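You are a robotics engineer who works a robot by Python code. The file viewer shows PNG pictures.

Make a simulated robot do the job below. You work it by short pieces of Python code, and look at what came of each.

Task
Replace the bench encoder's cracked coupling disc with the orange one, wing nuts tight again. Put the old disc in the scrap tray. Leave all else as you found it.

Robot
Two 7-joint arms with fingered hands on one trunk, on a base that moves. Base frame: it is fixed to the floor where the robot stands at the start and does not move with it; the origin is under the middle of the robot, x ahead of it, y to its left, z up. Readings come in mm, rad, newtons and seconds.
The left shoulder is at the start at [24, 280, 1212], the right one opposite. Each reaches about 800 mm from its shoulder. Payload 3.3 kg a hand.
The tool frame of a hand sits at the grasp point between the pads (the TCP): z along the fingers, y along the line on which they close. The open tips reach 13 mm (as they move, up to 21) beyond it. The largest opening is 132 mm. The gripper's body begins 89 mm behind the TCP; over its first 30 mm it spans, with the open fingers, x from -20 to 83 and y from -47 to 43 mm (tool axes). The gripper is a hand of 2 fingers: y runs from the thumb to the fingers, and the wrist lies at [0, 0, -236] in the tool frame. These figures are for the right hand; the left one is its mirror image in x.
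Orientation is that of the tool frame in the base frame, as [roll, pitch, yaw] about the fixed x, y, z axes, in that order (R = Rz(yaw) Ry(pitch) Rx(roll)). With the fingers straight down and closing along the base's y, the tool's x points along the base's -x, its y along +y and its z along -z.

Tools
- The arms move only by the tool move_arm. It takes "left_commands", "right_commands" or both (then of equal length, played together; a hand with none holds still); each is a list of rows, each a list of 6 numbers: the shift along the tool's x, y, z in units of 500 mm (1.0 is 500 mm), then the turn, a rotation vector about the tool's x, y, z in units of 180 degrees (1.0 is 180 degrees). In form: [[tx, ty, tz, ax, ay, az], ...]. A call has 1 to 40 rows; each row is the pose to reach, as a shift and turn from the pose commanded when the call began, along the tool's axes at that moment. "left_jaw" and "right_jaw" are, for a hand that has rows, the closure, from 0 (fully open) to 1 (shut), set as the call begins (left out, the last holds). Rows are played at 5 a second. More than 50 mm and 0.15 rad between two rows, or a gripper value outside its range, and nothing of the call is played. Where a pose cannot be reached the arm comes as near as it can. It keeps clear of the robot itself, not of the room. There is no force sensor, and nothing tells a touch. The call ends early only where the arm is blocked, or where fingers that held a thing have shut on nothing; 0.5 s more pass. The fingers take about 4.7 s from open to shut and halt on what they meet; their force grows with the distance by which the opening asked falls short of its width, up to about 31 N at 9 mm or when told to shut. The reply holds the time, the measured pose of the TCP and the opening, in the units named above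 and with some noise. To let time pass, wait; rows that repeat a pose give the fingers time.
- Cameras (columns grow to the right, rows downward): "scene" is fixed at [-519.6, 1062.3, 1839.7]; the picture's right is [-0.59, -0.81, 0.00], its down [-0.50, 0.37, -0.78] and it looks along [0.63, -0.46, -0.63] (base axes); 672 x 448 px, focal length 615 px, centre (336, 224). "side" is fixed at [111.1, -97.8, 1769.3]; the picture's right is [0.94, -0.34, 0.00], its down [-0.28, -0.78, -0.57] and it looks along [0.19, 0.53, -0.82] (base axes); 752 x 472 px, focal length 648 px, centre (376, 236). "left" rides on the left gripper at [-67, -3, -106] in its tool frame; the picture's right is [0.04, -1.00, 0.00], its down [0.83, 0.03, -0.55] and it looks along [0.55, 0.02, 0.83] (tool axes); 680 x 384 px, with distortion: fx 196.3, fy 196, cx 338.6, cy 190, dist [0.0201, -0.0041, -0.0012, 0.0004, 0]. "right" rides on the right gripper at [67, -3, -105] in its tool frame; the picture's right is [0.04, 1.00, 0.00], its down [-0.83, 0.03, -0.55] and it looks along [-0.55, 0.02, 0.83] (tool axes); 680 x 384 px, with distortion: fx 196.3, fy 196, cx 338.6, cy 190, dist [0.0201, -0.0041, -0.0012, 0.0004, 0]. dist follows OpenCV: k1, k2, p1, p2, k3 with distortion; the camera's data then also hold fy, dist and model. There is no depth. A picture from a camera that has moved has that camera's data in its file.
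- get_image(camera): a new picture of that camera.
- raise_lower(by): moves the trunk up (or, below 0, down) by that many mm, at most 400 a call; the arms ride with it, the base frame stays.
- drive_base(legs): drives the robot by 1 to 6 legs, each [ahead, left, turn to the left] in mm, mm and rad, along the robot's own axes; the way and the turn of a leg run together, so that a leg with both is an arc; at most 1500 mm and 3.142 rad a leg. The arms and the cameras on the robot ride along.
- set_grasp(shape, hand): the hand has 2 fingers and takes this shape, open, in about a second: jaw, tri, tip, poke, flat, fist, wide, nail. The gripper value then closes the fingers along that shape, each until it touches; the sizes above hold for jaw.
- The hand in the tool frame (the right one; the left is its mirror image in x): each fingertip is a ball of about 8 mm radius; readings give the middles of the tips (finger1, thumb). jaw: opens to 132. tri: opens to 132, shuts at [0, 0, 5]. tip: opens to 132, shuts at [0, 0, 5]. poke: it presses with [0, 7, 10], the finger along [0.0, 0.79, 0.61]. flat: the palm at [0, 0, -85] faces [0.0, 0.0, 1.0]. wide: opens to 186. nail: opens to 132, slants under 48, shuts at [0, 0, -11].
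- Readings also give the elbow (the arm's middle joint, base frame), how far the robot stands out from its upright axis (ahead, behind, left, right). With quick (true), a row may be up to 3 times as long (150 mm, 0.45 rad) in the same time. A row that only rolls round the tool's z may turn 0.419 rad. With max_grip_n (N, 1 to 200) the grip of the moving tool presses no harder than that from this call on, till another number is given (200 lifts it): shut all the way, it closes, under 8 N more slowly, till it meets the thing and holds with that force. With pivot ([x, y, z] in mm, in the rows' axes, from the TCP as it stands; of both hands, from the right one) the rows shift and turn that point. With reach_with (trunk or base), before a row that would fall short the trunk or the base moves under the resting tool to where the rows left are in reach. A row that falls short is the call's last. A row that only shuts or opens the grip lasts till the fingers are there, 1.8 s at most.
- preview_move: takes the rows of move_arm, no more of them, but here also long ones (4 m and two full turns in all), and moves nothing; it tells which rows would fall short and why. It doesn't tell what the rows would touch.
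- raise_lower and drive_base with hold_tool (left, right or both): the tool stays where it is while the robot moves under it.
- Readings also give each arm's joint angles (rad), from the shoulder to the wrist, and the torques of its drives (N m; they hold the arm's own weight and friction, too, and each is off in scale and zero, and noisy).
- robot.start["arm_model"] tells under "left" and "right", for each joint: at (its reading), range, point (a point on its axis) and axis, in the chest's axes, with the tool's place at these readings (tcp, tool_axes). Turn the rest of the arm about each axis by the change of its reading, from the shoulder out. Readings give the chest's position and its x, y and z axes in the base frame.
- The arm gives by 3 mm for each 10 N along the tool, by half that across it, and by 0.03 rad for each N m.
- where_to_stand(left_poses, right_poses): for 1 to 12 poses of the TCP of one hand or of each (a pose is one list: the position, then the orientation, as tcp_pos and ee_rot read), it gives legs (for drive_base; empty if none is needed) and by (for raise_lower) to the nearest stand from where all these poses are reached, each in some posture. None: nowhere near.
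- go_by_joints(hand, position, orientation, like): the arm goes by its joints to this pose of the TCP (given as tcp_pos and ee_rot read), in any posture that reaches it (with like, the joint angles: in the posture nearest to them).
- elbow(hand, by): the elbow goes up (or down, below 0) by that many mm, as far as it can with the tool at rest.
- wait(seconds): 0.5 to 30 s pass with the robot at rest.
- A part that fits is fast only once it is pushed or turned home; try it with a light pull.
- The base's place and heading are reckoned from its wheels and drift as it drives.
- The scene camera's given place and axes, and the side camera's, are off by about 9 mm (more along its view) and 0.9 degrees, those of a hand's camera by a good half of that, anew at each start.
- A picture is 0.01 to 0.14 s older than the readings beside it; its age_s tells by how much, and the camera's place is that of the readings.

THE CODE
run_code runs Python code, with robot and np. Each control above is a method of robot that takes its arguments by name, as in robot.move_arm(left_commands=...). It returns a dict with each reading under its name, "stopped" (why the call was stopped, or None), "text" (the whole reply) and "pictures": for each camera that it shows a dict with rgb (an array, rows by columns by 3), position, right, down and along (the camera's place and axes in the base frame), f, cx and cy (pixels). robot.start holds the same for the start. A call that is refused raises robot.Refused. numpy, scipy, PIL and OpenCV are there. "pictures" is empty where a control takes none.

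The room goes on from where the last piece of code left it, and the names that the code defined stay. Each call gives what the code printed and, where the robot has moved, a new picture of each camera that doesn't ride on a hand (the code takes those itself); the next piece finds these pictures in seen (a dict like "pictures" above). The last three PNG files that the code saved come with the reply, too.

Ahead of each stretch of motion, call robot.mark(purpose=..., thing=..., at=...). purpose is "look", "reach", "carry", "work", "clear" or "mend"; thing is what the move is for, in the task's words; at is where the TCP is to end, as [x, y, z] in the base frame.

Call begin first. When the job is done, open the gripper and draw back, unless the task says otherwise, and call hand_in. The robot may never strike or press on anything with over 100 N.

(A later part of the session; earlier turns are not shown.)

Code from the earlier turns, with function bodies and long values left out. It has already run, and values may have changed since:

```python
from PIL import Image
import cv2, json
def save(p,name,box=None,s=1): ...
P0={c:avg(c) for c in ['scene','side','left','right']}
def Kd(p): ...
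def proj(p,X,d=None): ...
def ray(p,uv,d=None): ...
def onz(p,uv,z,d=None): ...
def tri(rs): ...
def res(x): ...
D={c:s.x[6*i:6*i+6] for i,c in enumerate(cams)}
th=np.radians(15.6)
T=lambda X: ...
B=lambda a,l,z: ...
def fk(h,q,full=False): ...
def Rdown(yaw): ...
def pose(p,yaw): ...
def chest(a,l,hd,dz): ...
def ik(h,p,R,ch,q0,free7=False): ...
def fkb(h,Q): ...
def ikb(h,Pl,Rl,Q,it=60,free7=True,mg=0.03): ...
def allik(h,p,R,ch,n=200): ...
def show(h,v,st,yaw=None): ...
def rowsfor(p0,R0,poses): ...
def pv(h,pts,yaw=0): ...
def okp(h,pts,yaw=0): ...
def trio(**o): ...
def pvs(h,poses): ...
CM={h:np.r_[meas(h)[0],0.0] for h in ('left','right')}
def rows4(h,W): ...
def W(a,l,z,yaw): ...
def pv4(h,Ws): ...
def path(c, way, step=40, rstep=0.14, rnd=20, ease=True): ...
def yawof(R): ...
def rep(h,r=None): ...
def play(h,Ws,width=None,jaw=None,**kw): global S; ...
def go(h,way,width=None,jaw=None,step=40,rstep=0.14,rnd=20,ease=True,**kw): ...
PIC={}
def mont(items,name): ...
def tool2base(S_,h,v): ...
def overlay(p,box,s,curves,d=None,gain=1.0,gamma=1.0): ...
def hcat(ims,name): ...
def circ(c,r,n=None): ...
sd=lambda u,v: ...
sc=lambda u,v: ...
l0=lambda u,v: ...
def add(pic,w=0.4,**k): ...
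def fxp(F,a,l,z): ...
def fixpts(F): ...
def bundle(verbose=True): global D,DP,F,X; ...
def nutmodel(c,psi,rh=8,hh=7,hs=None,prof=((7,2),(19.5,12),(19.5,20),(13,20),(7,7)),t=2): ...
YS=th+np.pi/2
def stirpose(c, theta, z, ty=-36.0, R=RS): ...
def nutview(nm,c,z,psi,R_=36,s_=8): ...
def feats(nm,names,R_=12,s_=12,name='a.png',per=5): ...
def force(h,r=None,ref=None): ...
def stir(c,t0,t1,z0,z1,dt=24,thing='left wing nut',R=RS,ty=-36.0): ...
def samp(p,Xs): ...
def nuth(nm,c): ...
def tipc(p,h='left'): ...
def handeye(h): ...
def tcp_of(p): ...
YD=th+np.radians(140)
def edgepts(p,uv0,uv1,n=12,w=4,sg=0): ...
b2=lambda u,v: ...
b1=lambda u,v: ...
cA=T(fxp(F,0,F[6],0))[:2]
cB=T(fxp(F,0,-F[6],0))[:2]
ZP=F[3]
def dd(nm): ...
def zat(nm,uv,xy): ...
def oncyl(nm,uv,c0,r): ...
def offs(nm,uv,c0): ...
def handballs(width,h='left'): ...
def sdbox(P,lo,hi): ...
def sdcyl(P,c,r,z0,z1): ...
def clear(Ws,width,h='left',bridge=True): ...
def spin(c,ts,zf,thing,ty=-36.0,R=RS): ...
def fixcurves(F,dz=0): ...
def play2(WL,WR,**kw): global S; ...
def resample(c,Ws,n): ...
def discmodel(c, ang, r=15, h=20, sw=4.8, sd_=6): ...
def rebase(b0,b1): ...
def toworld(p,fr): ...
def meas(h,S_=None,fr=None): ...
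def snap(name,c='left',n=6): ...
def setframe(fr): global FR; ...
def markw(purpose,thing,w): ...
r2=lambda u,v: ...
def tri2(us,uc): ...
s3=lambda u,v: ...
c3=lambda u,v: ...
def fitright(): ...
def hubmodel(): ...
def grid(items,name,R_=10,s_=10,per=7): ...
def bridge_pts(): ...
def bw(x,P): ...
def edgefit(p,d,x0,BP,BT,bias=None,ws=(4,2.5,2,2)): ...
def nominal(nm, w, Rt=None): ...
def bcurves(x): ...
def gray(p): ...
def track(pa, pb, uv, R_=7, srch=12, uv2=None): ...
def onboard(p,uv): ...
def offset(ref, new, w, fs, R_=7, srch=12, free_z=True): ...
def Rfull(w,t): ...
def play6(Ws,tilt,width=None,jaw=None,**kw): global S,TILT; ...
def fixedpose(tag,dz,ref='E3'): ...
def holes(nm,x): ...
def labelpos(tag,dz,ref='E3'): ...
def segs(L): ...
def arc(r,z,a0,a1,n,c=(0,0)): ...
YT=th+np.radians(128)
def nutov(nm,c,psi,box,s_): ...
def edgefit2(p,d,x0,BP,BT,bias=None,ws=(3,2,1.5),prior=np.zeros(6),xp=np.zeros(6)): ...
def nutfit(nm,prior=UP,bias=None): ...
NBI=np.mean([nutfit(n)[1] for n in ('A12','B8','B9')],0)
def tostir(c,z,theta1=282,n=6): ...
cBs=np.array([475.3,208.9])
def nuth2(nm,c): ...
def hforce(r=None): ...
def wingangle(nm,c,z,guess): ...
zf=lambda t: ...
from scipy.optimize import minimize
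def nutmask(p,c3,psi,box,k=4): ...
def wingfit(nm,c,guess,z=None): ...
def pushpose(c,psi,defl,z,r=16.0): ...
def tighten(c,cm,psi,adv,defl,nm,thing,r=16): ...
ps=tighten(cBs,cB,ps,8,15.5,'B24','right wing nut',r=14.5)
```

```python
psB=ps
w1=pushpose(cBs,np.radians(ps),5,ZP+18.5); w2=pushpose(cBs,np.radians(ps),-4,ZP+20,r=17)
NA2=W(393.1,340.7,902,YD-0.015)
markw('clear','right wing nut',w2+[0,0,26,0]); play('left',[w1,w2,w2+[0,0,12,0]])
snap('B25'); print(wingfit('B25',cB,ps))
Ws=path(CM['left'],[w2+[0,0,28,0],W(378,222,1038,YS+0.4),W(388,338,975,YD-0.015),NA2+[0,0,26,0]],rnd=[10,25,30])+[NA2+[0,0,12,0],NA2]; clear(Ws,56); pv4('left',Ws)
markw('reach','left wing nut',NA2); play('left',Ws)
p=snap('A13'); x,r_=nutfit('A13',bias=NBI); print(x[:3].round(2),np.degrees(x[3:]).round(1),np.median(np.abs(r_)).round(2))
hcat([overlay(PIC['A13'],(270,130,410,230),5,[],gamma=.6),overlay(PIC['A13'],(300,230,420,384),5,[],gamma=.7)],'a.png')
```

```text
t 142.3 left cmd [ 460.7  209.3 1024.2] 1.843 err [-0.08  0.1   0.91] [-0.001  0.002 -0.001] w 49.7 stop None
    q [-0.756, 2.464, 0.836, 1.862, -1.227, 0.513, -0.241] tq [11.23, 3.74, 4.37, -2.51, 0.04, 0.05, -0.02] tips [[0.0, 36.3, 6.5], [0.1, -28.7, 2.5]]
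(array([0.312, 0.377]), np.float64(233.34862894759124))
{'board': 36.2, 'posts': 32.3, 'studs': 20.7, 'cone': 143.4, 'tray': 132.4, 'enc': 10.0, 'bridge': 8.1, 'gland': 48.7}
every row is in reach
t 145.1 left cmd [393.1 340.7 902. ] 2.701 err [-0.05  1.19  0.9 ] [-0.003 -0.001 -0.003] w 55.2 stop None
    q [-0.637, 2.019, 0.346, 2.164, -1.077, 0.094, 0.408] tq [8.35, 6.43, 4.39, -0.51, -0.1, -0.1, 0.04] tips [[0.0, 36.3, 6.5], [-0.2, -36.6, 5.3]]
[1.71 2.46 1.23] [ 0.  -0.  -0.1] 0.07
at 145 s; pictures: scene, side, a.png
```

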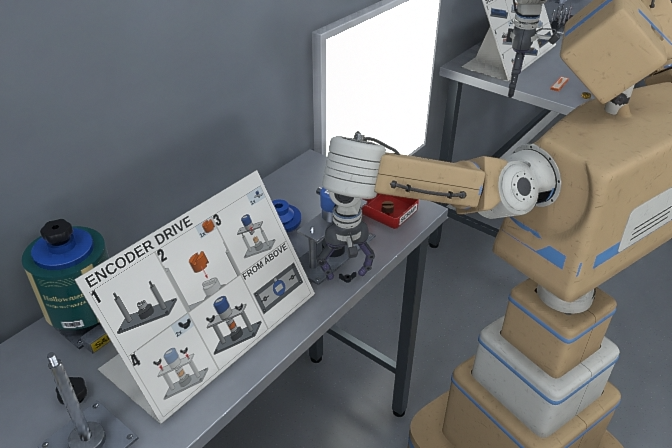

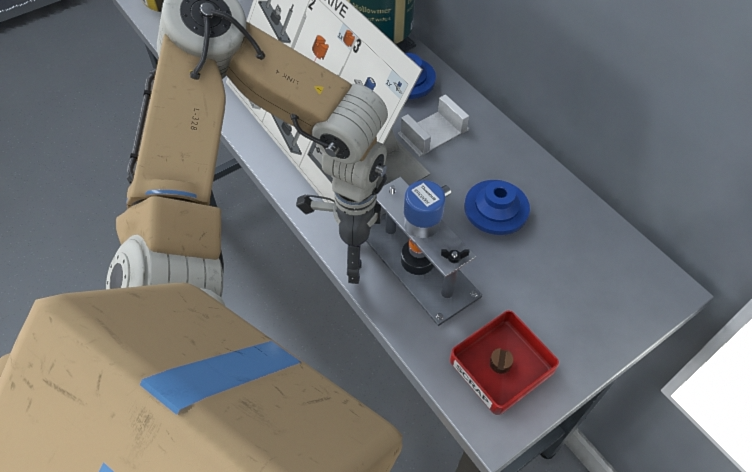

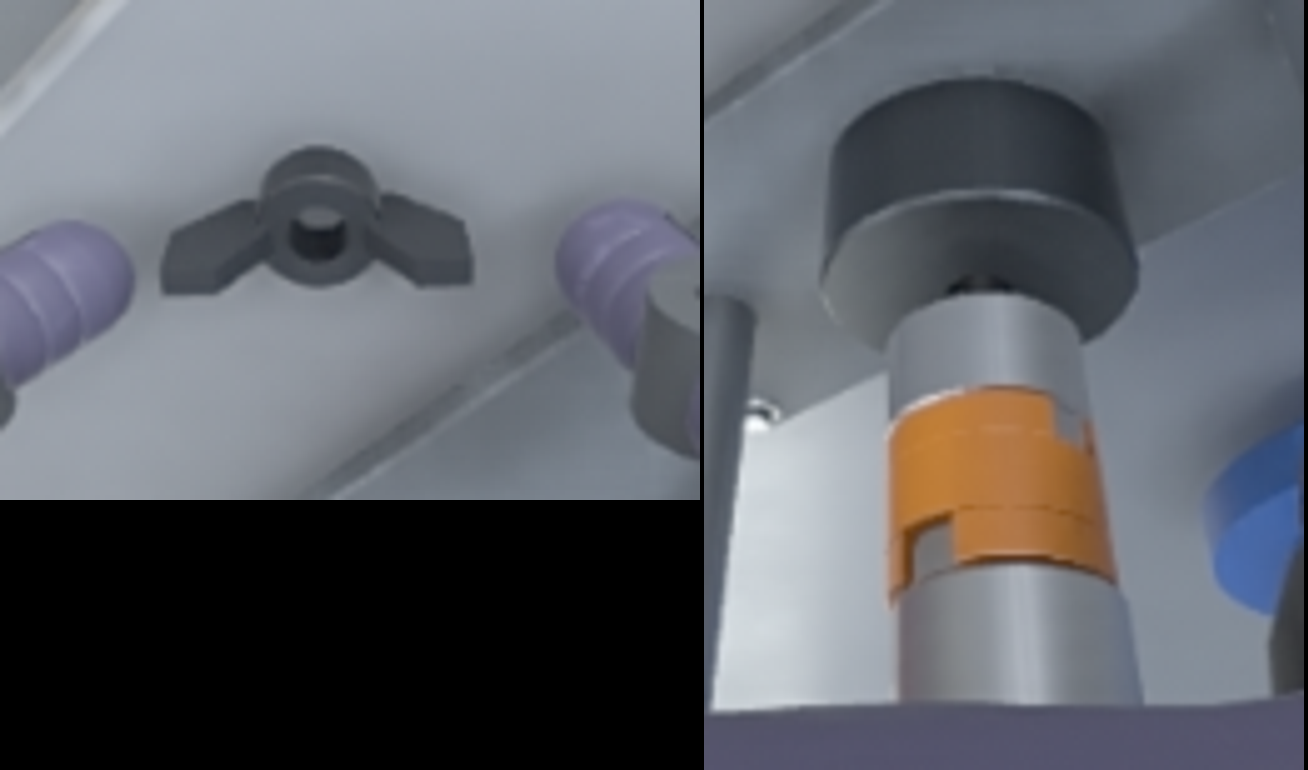

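```python
def centre_on(x):
    ph=CM['left'][3]-th; d=(x[0]-.25)*np.array([np.cos(ph),np.sin(ph)])+(x[1]+.2)*np.array([-np.sin(ph),np.cos(ph)])
    return CM['left']+W(d[0],d[1],x[2]-.6,x[5])
play('left',[centre_on(x)],width=48)
p=snap('A14'); x,r_=nutfit('A14',bias=NBI); print(x[:3].round(2),np.degrees(x[3:]).round(1),np.median(np.abs(r_)).round(2)); xA=x
if abs(x[0]-.25)<.8 and abs(x[1])<1.3 and abs(x[2]-.6)<1.2:
    play('left',[CM['left']],jaw=1,max_grip_n=8)
p=snap('A15')
Image.fromarray(np.concatenate([overlay(PIC[n],(280,152,396,204),6.5,[],gamma=.5) for n in ('B14','A15')],1)).save('a.png')
```

```text
t 145.7 left cmd [390.3 339.6 902.6] 2.699 err [-0.62  0.39 -0.73] [-0.003 -0.003 -0.001] w 46.2 stop None
    q [-0.63, 2.016, 0.344, 2.178, -1.079, 0.089, 0.419] tq [7.69, 7.18, 4.55, -0.98, 0.01, 0.06, -0.03] tips [[-0.4, 30.0, 5.4], [0.6, -30.7, 4.4]]
[ 0.6  -0.29  0.47] [ 0.  -0.  -0.1] 0.06
t 146.8 left cmd [390.3 339.6 902.6] 2.699 err [-0.59  0.48 -0.93] [-0.004 -0.002 -0.001] w 37.1 stop None
    q [-0.632, 2.018, 0.344, 2.178, -1.079, 0.091, 0.417] tq [7.93, 6.83, 4.61, -0.63, -0.02, 0.0, 0.03] tips [[0.0, 25.1, 4.9], [0.5, -25.8, 3.4]]
at 147 s; pictures: scene, side, a.png
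```

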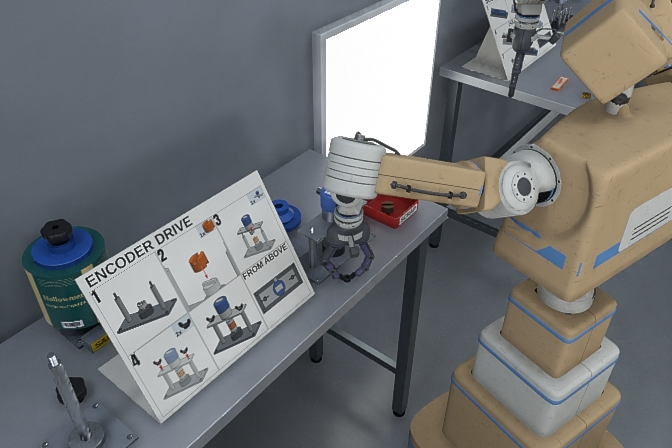

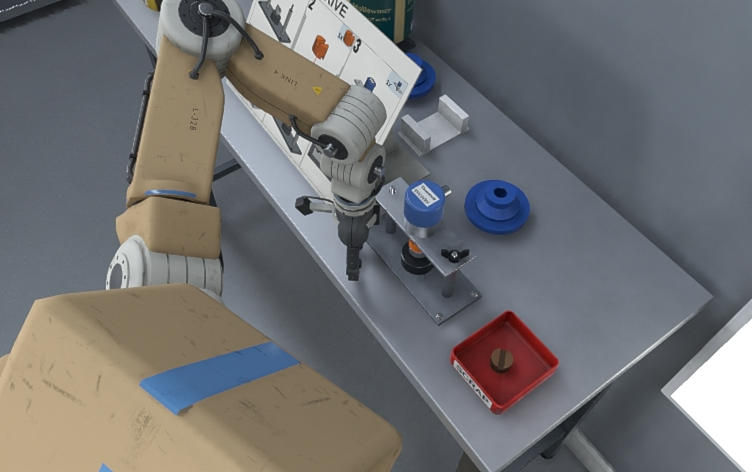

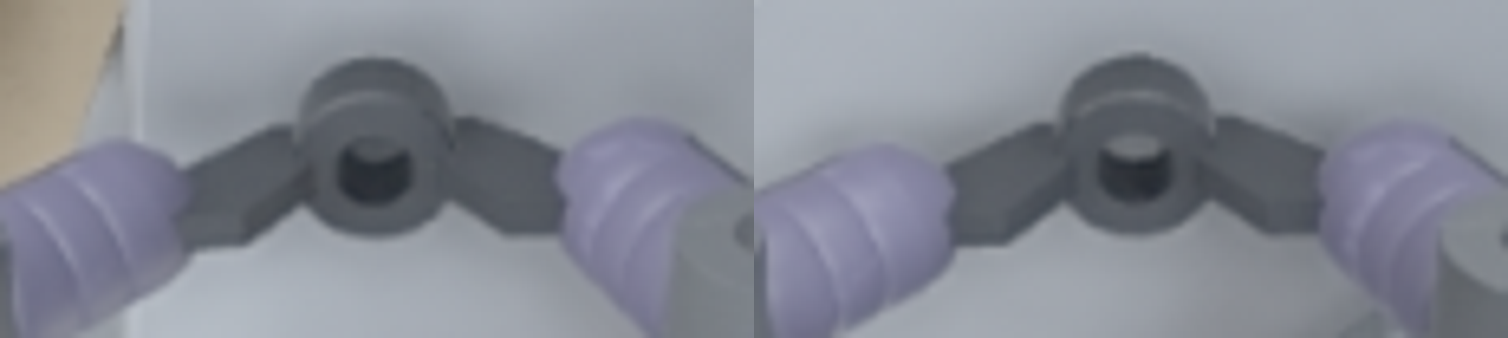

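```python
for ph in (128,90,70,60,51): print(ph,end=' '); clear([W(476,359,1014,th+np.radians(ph))]*2,56)
c0=CM['left']
Ws=[c0+[0,0,6,0],c0+[0,0,18,0]]+path(c0+[0,0,18,0],[W(388,355,1054,YT+0.05),W(475,358.5,1054,YT)],rnd=[35],step=33); clear(Ws,36); pv4('left',Ws)
markw('carry','left wing nut',W(475,358.5,1016,YT))
play('left',Ws)
p=snap('A16')
hcat([overlay(nominal('A16',CM['left']),(300,120,375,200),10,cs,D['left'],gamma=.7) for cs in ([],fixcurves(F)[:3])],'a.png')
```

```text
128 {'board': 18.4, 'posts': 28.2, 'studs': 24.1, 'cone': 126.8, 'tray': 214.7, 'enc': 16.4, 'bridge': 9.0, 'gland': 59.3}
90 {'board': 45.1, 'posts': 27.9, 'studs': 23.8, 'cone': 111.5, 'tray': 234.9, 'enc': 46.2, 'bridge': 10.4, 'gland': 53.7}
70 {'board': 24.9, 'posts': 27.9, 'studs': 23.7, 'cone': 108.6, 'tray': 223.6, 'enc': 31.9, 'bridge': 9.7, 'gland': 37.0}
60 {'board': 16.5, 'posts': 27.8, 'studs': 23.6, 'cone': 108.8, 'tray': 218.4, 'enc': 23.5, 'bridge': 9.1, 'gland': 29.3}
51 {'board': 12.1, 'posts': 27.8, 'studs': 23.6, 'cone': 109.9, 'tray': 214.2, 'enc': 15.8, 'bridge': 9.0, 'gland': 23.0}
{'board': 32.4, 'posts': 36.6, 'studs': 36.9, 'cone': 153.5, 'tray': 166.1, 'enc': 20.5, 'bridge': 12.9, 'gland': 59.1}
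every row is in reach
t 149.5 left cmd [ 475.   358.5 1054. ] 2.506 err [ 0.33  0.72 -0.9 ] [-0.004 -0.002 -0.002] w 35.5 stop None
    q [-0.398, 2.37, 0.251, 1.714, -1.136, 0.66, -0.051] tq [9.69, 7.33, 3.97, -2.69, 0.09, -0.05, 0.04] tips [[0.0, 25.1, 4.9], [0.5, -25.8, 3.4]]
at 149 s; pictures: scene, side, a.png
```

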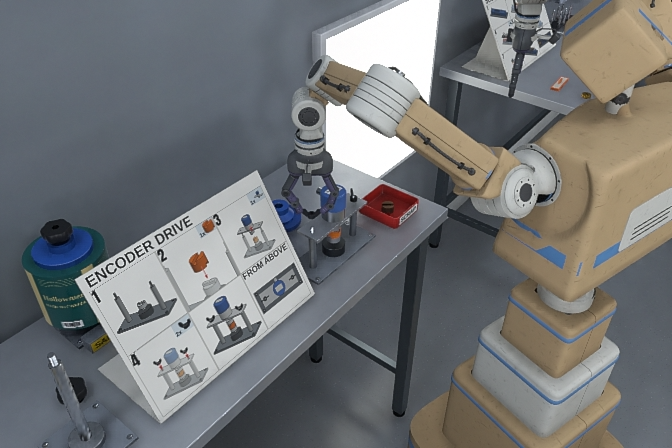

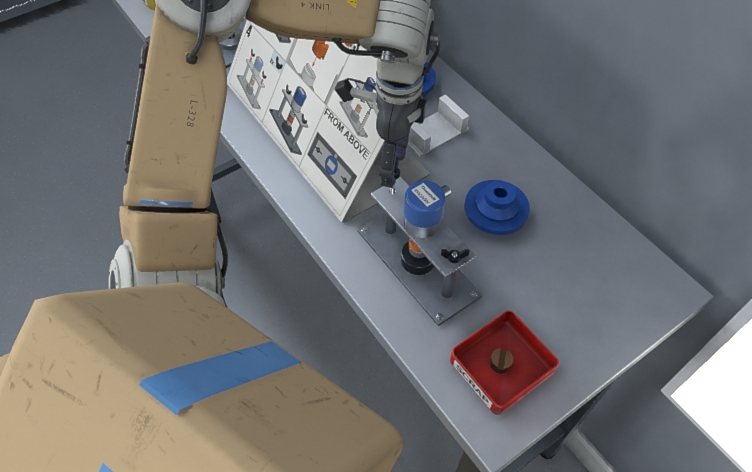

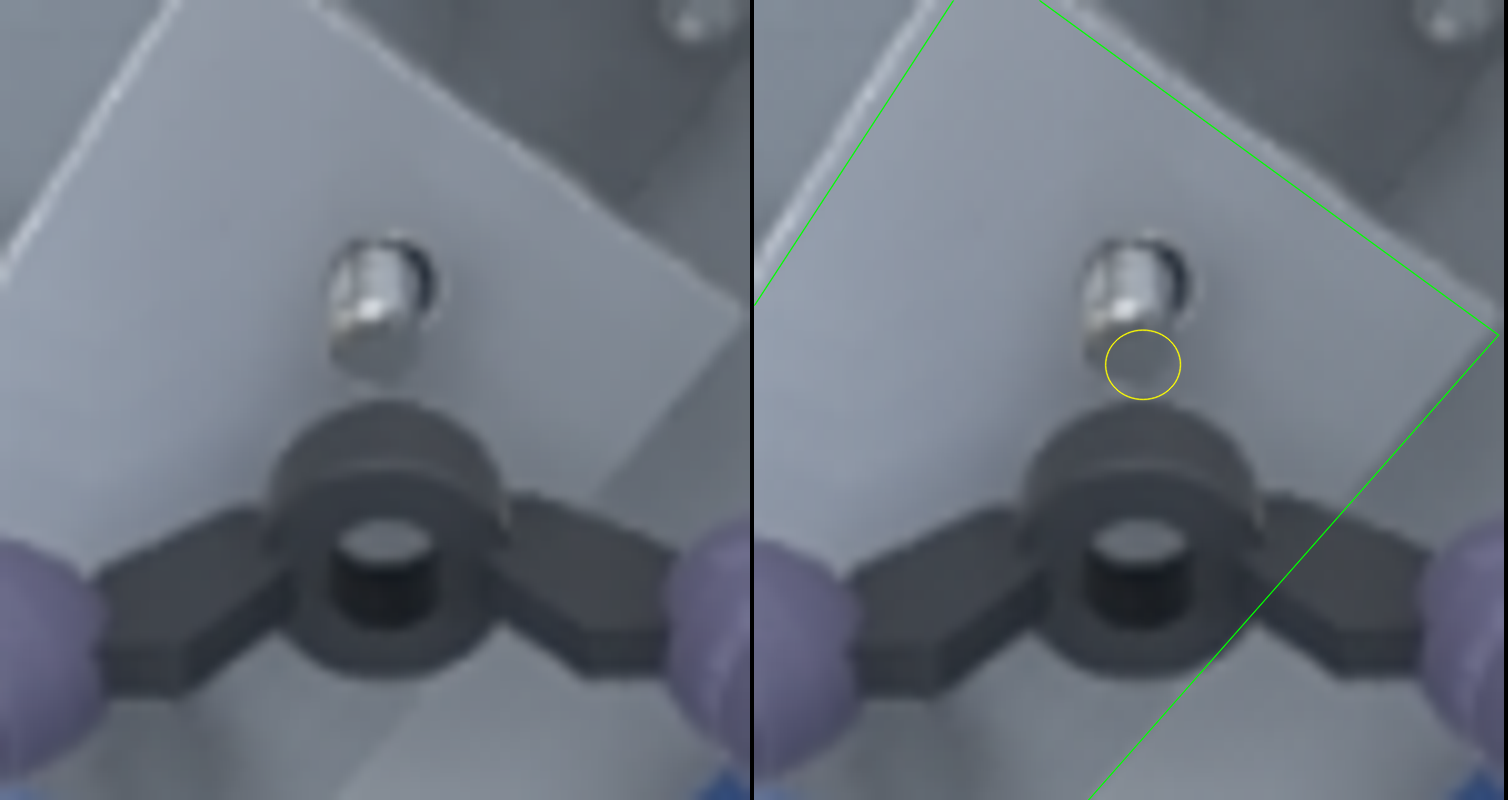

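```python
IA=W(474.0,358.1,1016,YT)
play('left',[IA+[0,0,z,0] for z in (26,16,11,8,5.5)])
p=snap('A17')
hcat([overlay(PIC[n],(285,135,395,215),6.5,[],gamma=.55) for n in ('B16','A17')],'a.png')
```

```text
t 150.7 left cmd [ 474.   358.1 1021.5] 2.506 err [ 1.13  2.31 -0.9 ] [-0.004 -0.002 -0.002] w 35.5 stop None
    q [-0.45, 2.323, 0.255, 1.761, -1.084, 0.572, -0.005] tq [9.83, 6.94, 4.4, -2.37, 0.02, -0.07, 0.04] tips [[0.0, 25.1, 4.9], [0.5, -25.8, 3.4]]
at 151 s; pictures: scene, side, a.png
```

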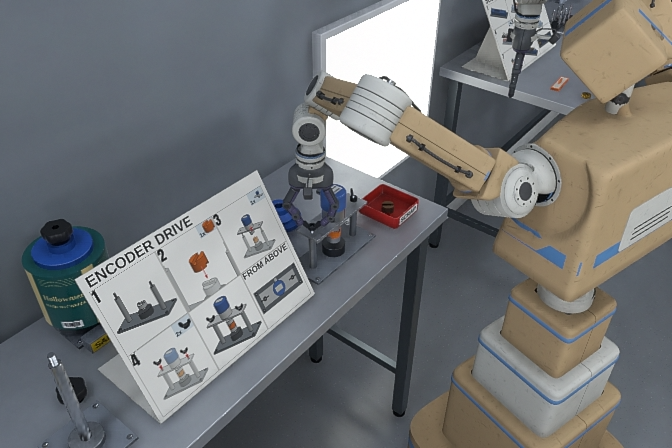

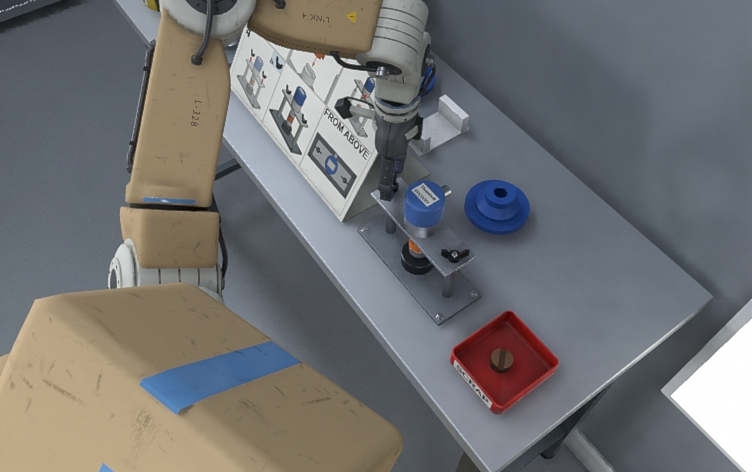

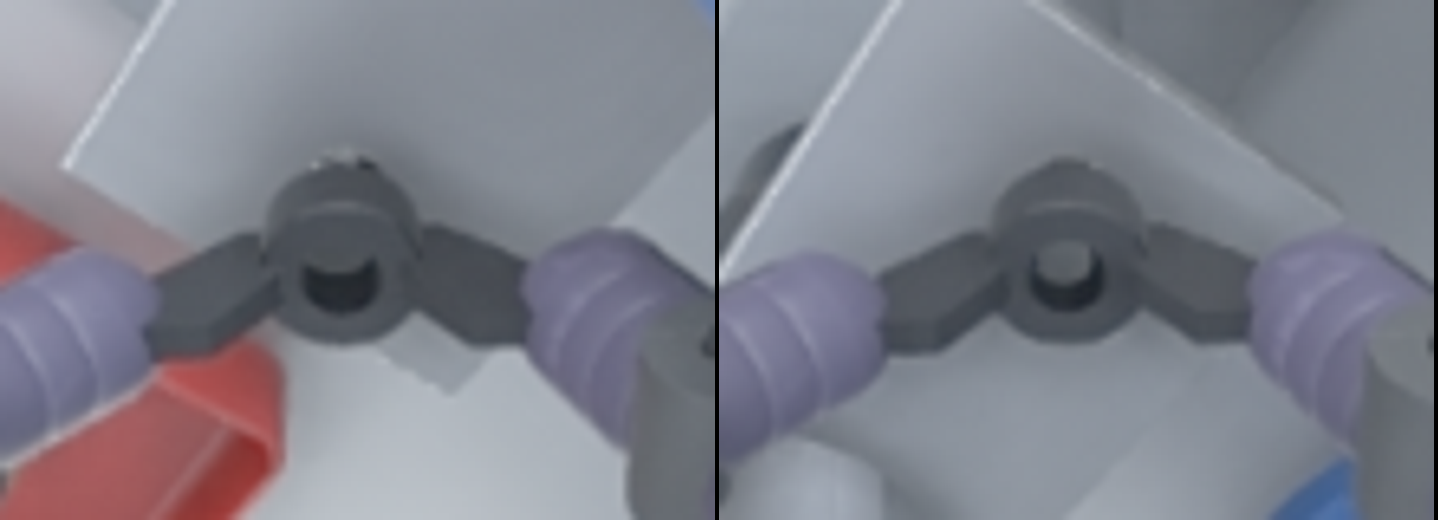

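```python
IA=IA+W(-0.3,-0.3,0,0)
markw('work','left wing nut',IA)
c0=IA+[0,0,0.2,0]
play('left',[IA+[0,0,2.5,0],c0]+[c0+[0,0,-0.4*k/9,-1.26*k/9] for k in range(1,10)])
p=snap('A18')
hcat([overlay(PIC[n],(270,130,410,230),5,[],gamma=.6) for n in ('B18','A18')],'a.png')
```

```text
t 153.4 left cmd [ 473.7  357.8 1015.8] 1.246 err [-0.6   1.62  0.8 ] [-0.004 -0.001  0.002] w 35.5 stop None
    q [-0.44, 2.37, 0.171, 1.777, -0.981, 0.593, -1.227] tq [8.24, 6.36, 3.87, -2.0, 0.48, -0.04, -0.02] tips [[0.4, 25.3, 4.7], [0.5, -25.8, 3.4]]
at 153 s; pictures: scene, side, a.png
```

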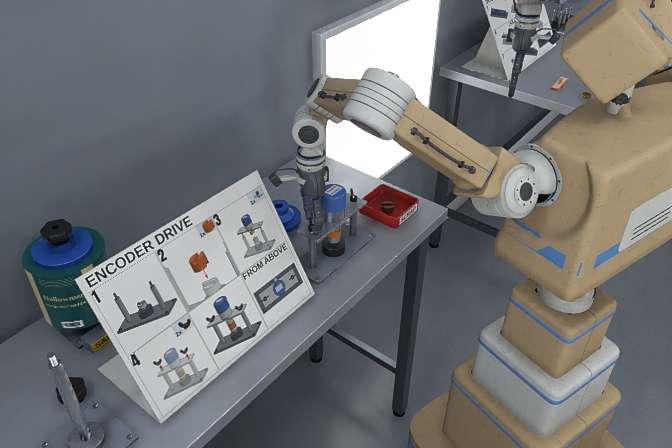

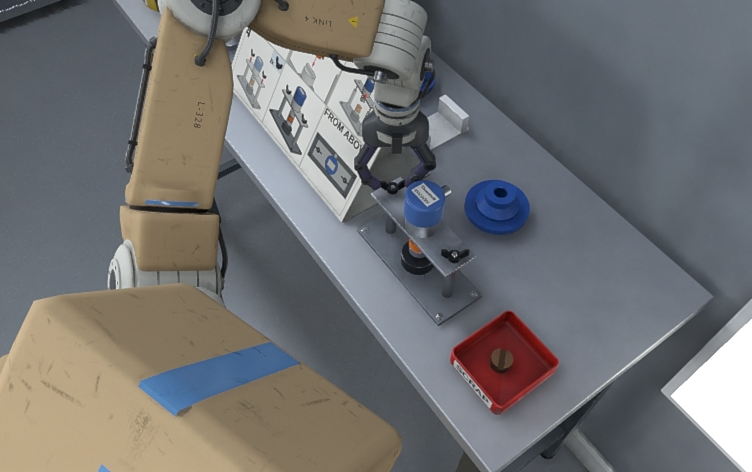

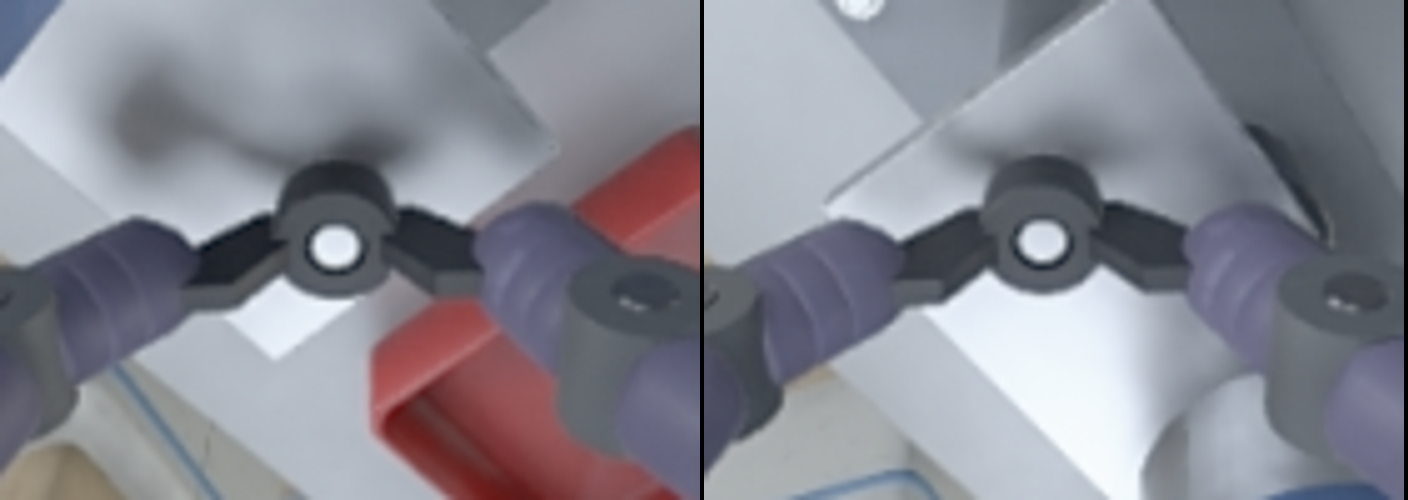

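```python
cAs=np.array([474.6,358.1])
play('left',[CM['left']],width=56)
zf=lambda t:ZP+19.8+max(0,4.3-1.15*(282-t)/360)
Ws=tostir(cAs,zf(282),theta1=286)+[stirpose(cAs,np.radians(t),zf(t)) for t in [266,243]+list(range(213,-58,-30))]; clear(Ws,56)
markw('work','left wing nut',Ws[-1]); play('left',Ws); print(1000*hforce())
p=snap('A19')
hcat([overlay(PIC[n],(325,145,415,225),8,[],gamma=.6) for n in ('B19','A19')],'a.png')
```

```text
t 154.6 left cmd [ 473.7  357.8 1015.8] 1.246 err [-0.13 -0.07 -0.7 ] [-0.006 -0.    -0.   ] w 56.6 stop None
    q [-0.443, 2.368, 0.171, 1.777, -0.977, 0.592, -1.227] tq [9.29, 7.53, 4.05, -2.97, 0.05, 0.05, -0.01] tips [[0.1, 35.4, 5.4], [0.1, -36.4, 3.7]]
{'board': 19.6, 'posts': 17.8, 'studs': 5.4, 'cone': 110.4, 'tray': 218.5, 'enc': 15.1, 'bridge': 10.2, 'gland': 32.7}
t 158.7 left cmd [ 454.1  368.7 1015.2] 1.843 err [ 2.    1.81 -0.61] [ 0.001  0.002 -0.002] w 58.6 stop None
    q [-0.375, 2.274, 0.201, 1.847, -1.096, 0.532, -0.665] tq [9.66, 7.49, 4.91, -2.33, 0.51, -0.07, -0.01] tips [[0.1, 35.4, 5.4], [-0.5, -39.4, 5.7]]
[ 1.084 -1.252]
at 159 s; pictures: scene, side, a.png
```

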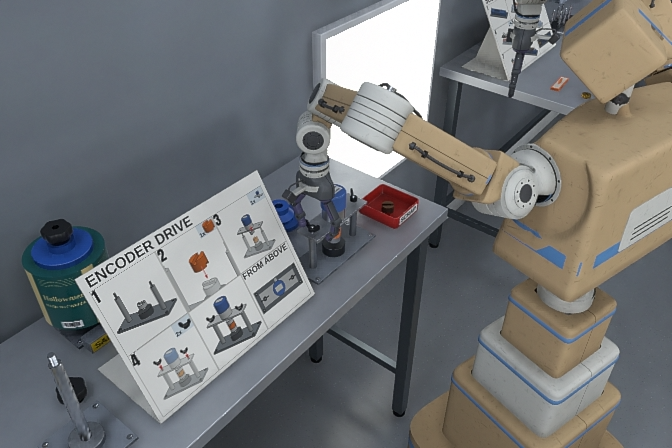

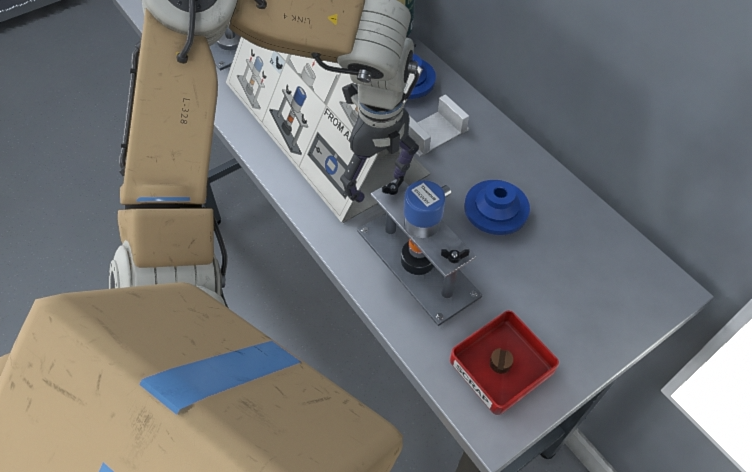

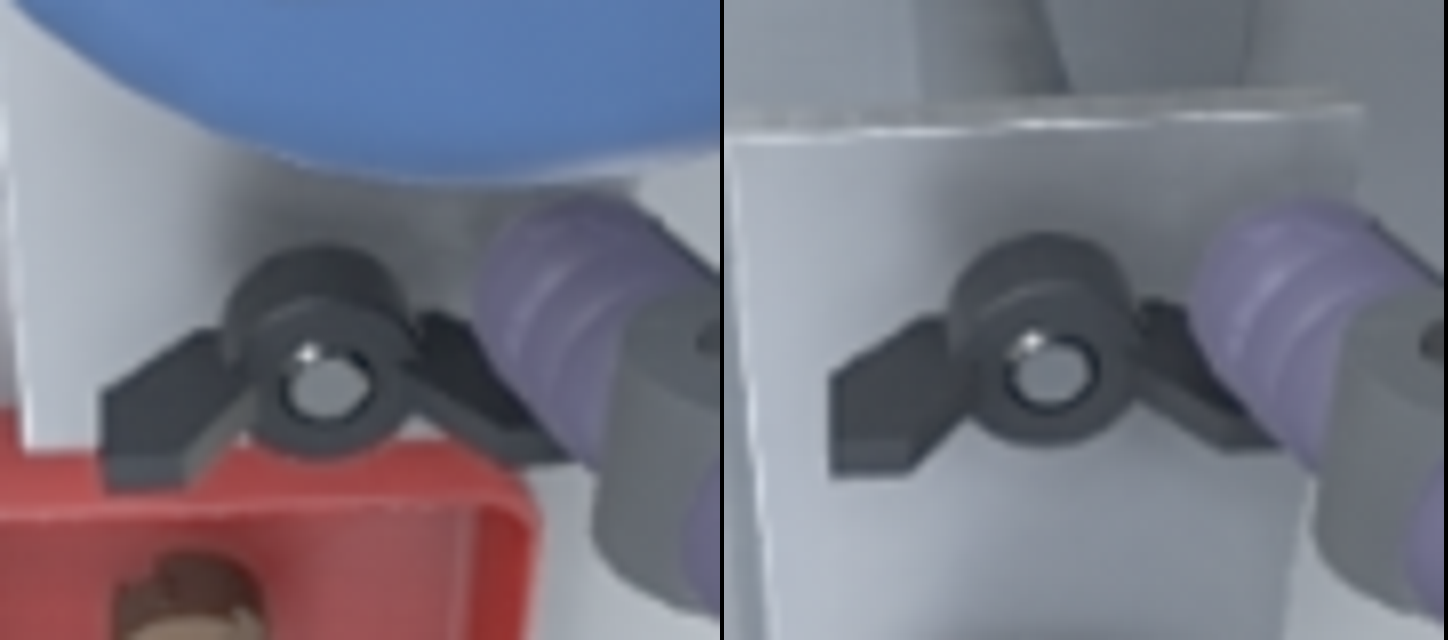

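```python
cAs=np.array([474.6,358.6])
zf=lambda t:ZP+19.2+max(0,4.3-1.15*(282-t)/360)
spin(cAs,list(range(-87,-1138,-30))+[-1152],zf,'left wing nut'); f=1000*hforce(); print(f,np.linalg.norm(f))
p=snap('A20'); o,ps=wingfit('A20',cA,265); print(o,ps)
hcat([overlay(PIC[n],(325,135,425,225),7,[],gamma=.6) for n in ('B21','A20')],'a.png')
```

```text
t 166.4 left cmd [ 456.2  364.8 1011.4] 1.843 err [-0.83  3.28 -0.99] [0.001 0.004 0.003] w 56.5 stop None
    q [-0.408, 2.26, 0.237, 1.845, -1.112, 0.513, -0.654] tq [9.58, 7.95, 6.75, -2.15, 1.51, 0.16, -0.14] tips [[0.1, 35.4, 5.4], [-0.2, -38.0, 4.5]]
[ 2.341 -4.503] 5.07523001370363
[-0.91  -1.194] 264.96516676690754
at 166 s; pictures: scene, side, a.png
```

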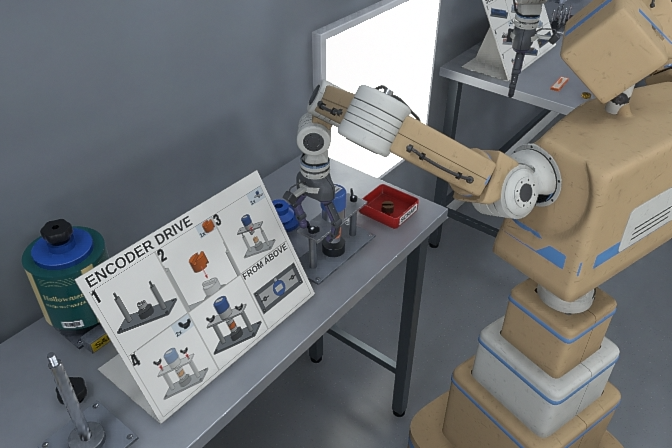

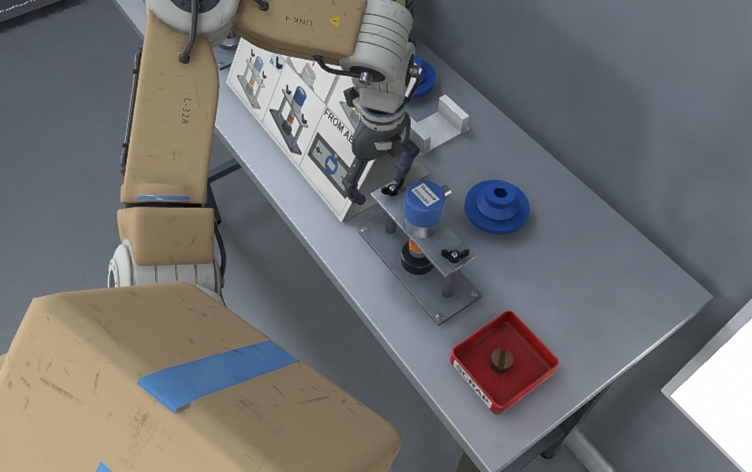

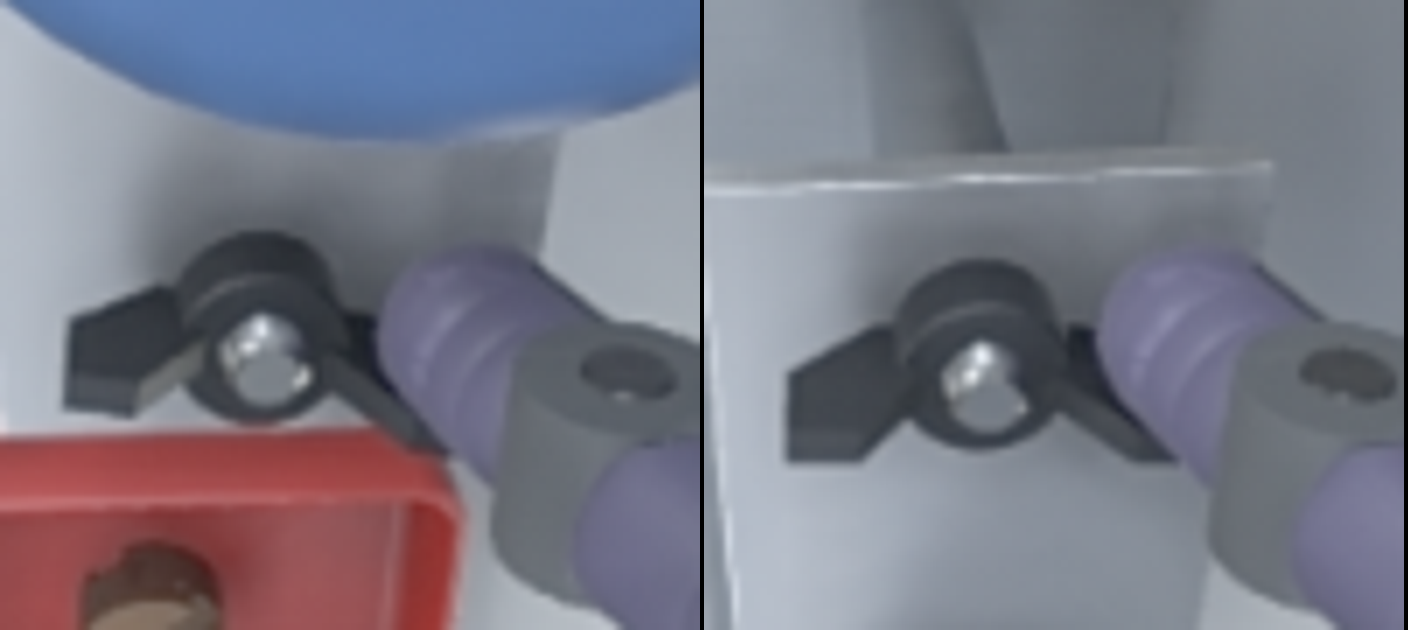

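```python
Ws=[pushpose(cAs,np.radians(a),d,ZP+19,r) for a,d,r in ((257,5,17),(251,7,16.3),(245,9,16),(239,11,15.7),(234,13,15.2),(231,14.3,14.8),(228,15.5,14.5))]; clear(Ws,56)
markw('work','left wing nut',Ws[-1]); play('left',Ws); f=1000*hforce()
p=snap('A21'); o,ps=wingfit('A21',cA,232); a=np.radians(ps); print(f,'normal',f@[np.cos(a),np.sin(a)],o,ps)
hcat([overlay(PIC[n],(325,135,425,225),7,[],gamma=.6) for n in ('B24','A21')],'a.png')
```

```text
{'board': 49.4, 'posts': 13.1, 'studs': 2.1, 'cone': 125.1, 'tray': 220.5, 'enc': 20.6, 'bridge': 6.2, 'gland': 39.4}
t 168.3 left cmd [ 445.   344.6 1011.2] 1.843 err [ 3.66 10.12 -0.39] [ 0.011 -0.002  0.038] w 62.3 stop None
    q [-0.403, 2.272, 0.281, 1.923, -1.119, 0.489, -0.532] tq [8.57, 6.67, 11.64, 2.73, 4.92, 4.66, -1.0] tips [[0.1, 35.4, 5.4], [-0.2, -43.1, 5.0]]
[ -8.263 -23.618] normal 23.357775463713192 [-1.4    1.243] 229.70409305684845
at 168 s; pictures: scene, side, a.png
```

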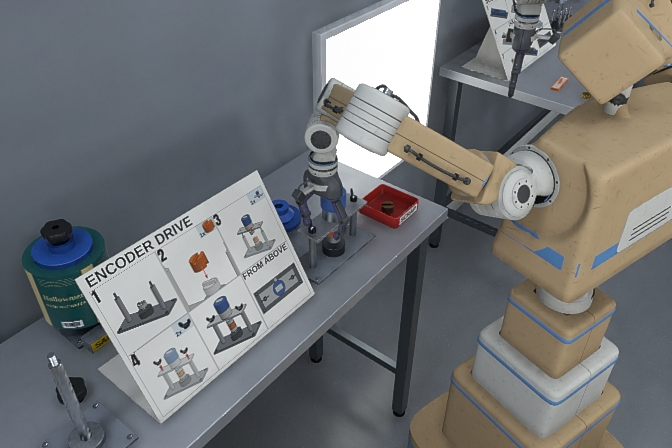

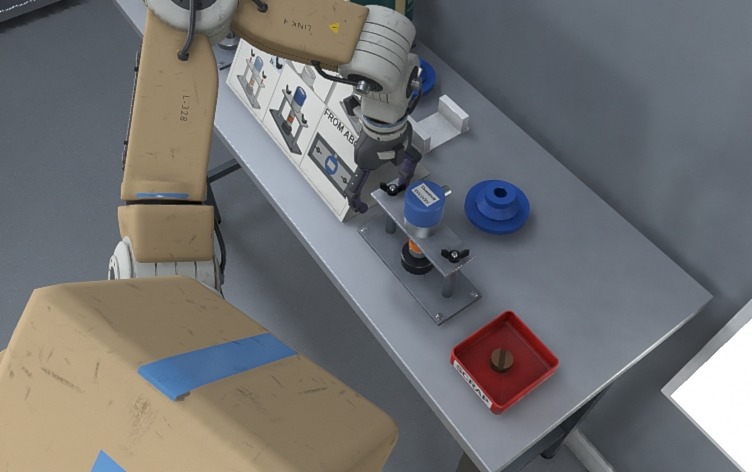

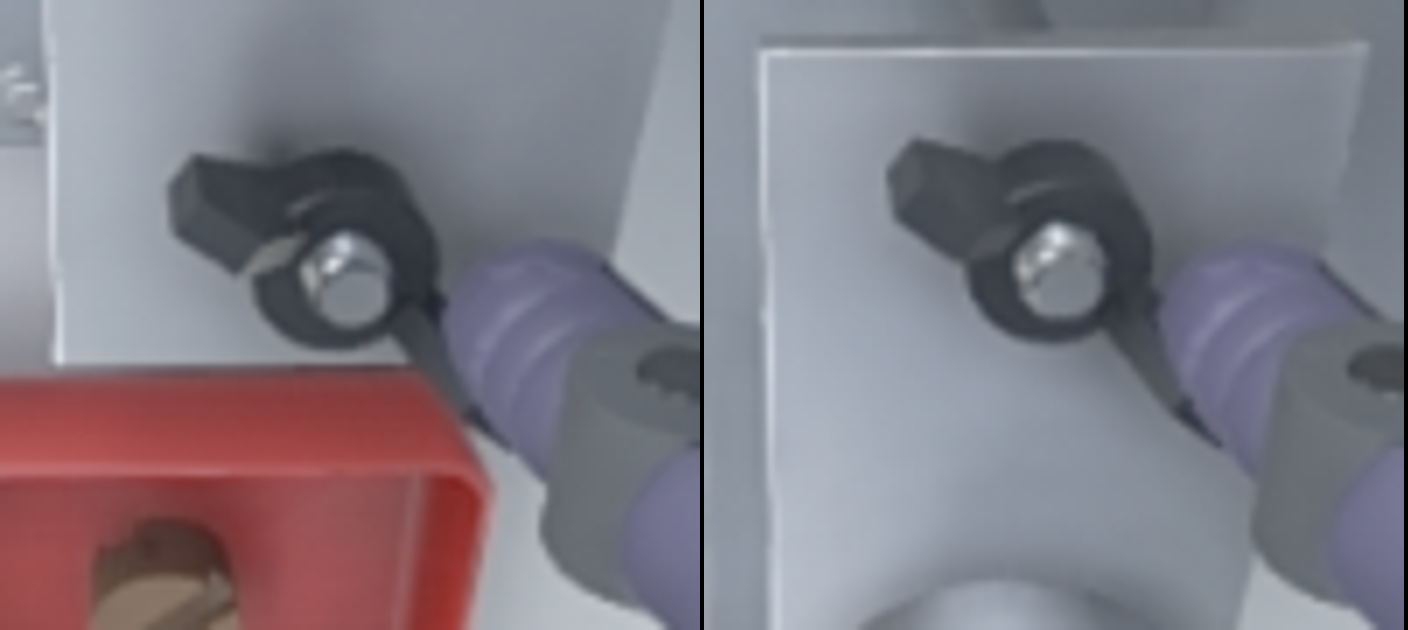

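```python
w1=pushpose(cAs,np.radians(ps),5,ZP+19); w2=pushpose(cAs,np.radians(ps),-4,ZP+20.5,r=17)
markw('clear','left wing nut',W(370,320,1155,YS)); play('left',[w1,w2,w2+[0,0,12,0],w2+[0,0,32,0]])
Ws=path(CM['left'],[w2+[0,0,75,0],W(370,320,1155,YS)],rnd=30); clear(Ws,100); pv4('left',Ws)
play('left',Ws+[Ws[-1]]*5,jaw=0,max_grip_n=200)
for c in ('side','scene','left'): snap('Z'+c,c)
labelpos('Z',0)
hcat([overlay(PIC['Zside'],(330,90,660,430),2.5,[]),overlay(PIC['Zscene'],(260,150,450,300),4,[])],'a.png'); save(PIC['Zleft'],'b.png',None,2)
hcat([np.abs(PIC['Z'+c]['rgb']/PIC['Z'+c]['rgb'].mean()-P0[c]['rgb']/P0[c]['rgb'].mean()).__mul__(250).clip(0,255).astype(np.uint8) for c in ('scene','side')],'c.png')
```

```text
t 169.8 left cmd [ 460.   358.  1044.7] 1.843 err [1.14 0.42 0.91] [-0.003 -0.001 -0.003] w 54.3 stop None
    q [-0.367, 2.311, 0.278, 1.798, -1.175, 0.604, -0.686] tq [8.7, 8.0, 4.05, -2.88, 0.05, 0.02, -0.03] tips [[0.1, 35.4, 5.4], [-0.1, -35.1, 4.1]]
{'board': 52.7, 'posts': 76.3, 'studs': 60.5, 'cone': 145.1, 'tray': 259.8, 'enc': 43.7, 'bridge': 64.5, 'gland': 58.8}
every row is in reach
t 171.8 left cmd [ 370.  320. 1155.] 1.843 err [-0.14  0.76  0.2 ] [-0.002  0.002 -0.003] w 131.3 stop None
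    q [0.049, 2.449, 0.333, 2.042, -1.335, 0.913, -0.557] tq [5.39, 6.01, 3.41, -3.42, 0.01, -0.04, 0.01] tips [[0.3, 73.7, 5.1], [-0.3, -74.7, 4.9]]
Z against E3 [ 1.13  1.81 -0.24]
at 172 s; pictures: scene, side, a.png, b.png, c.png
```

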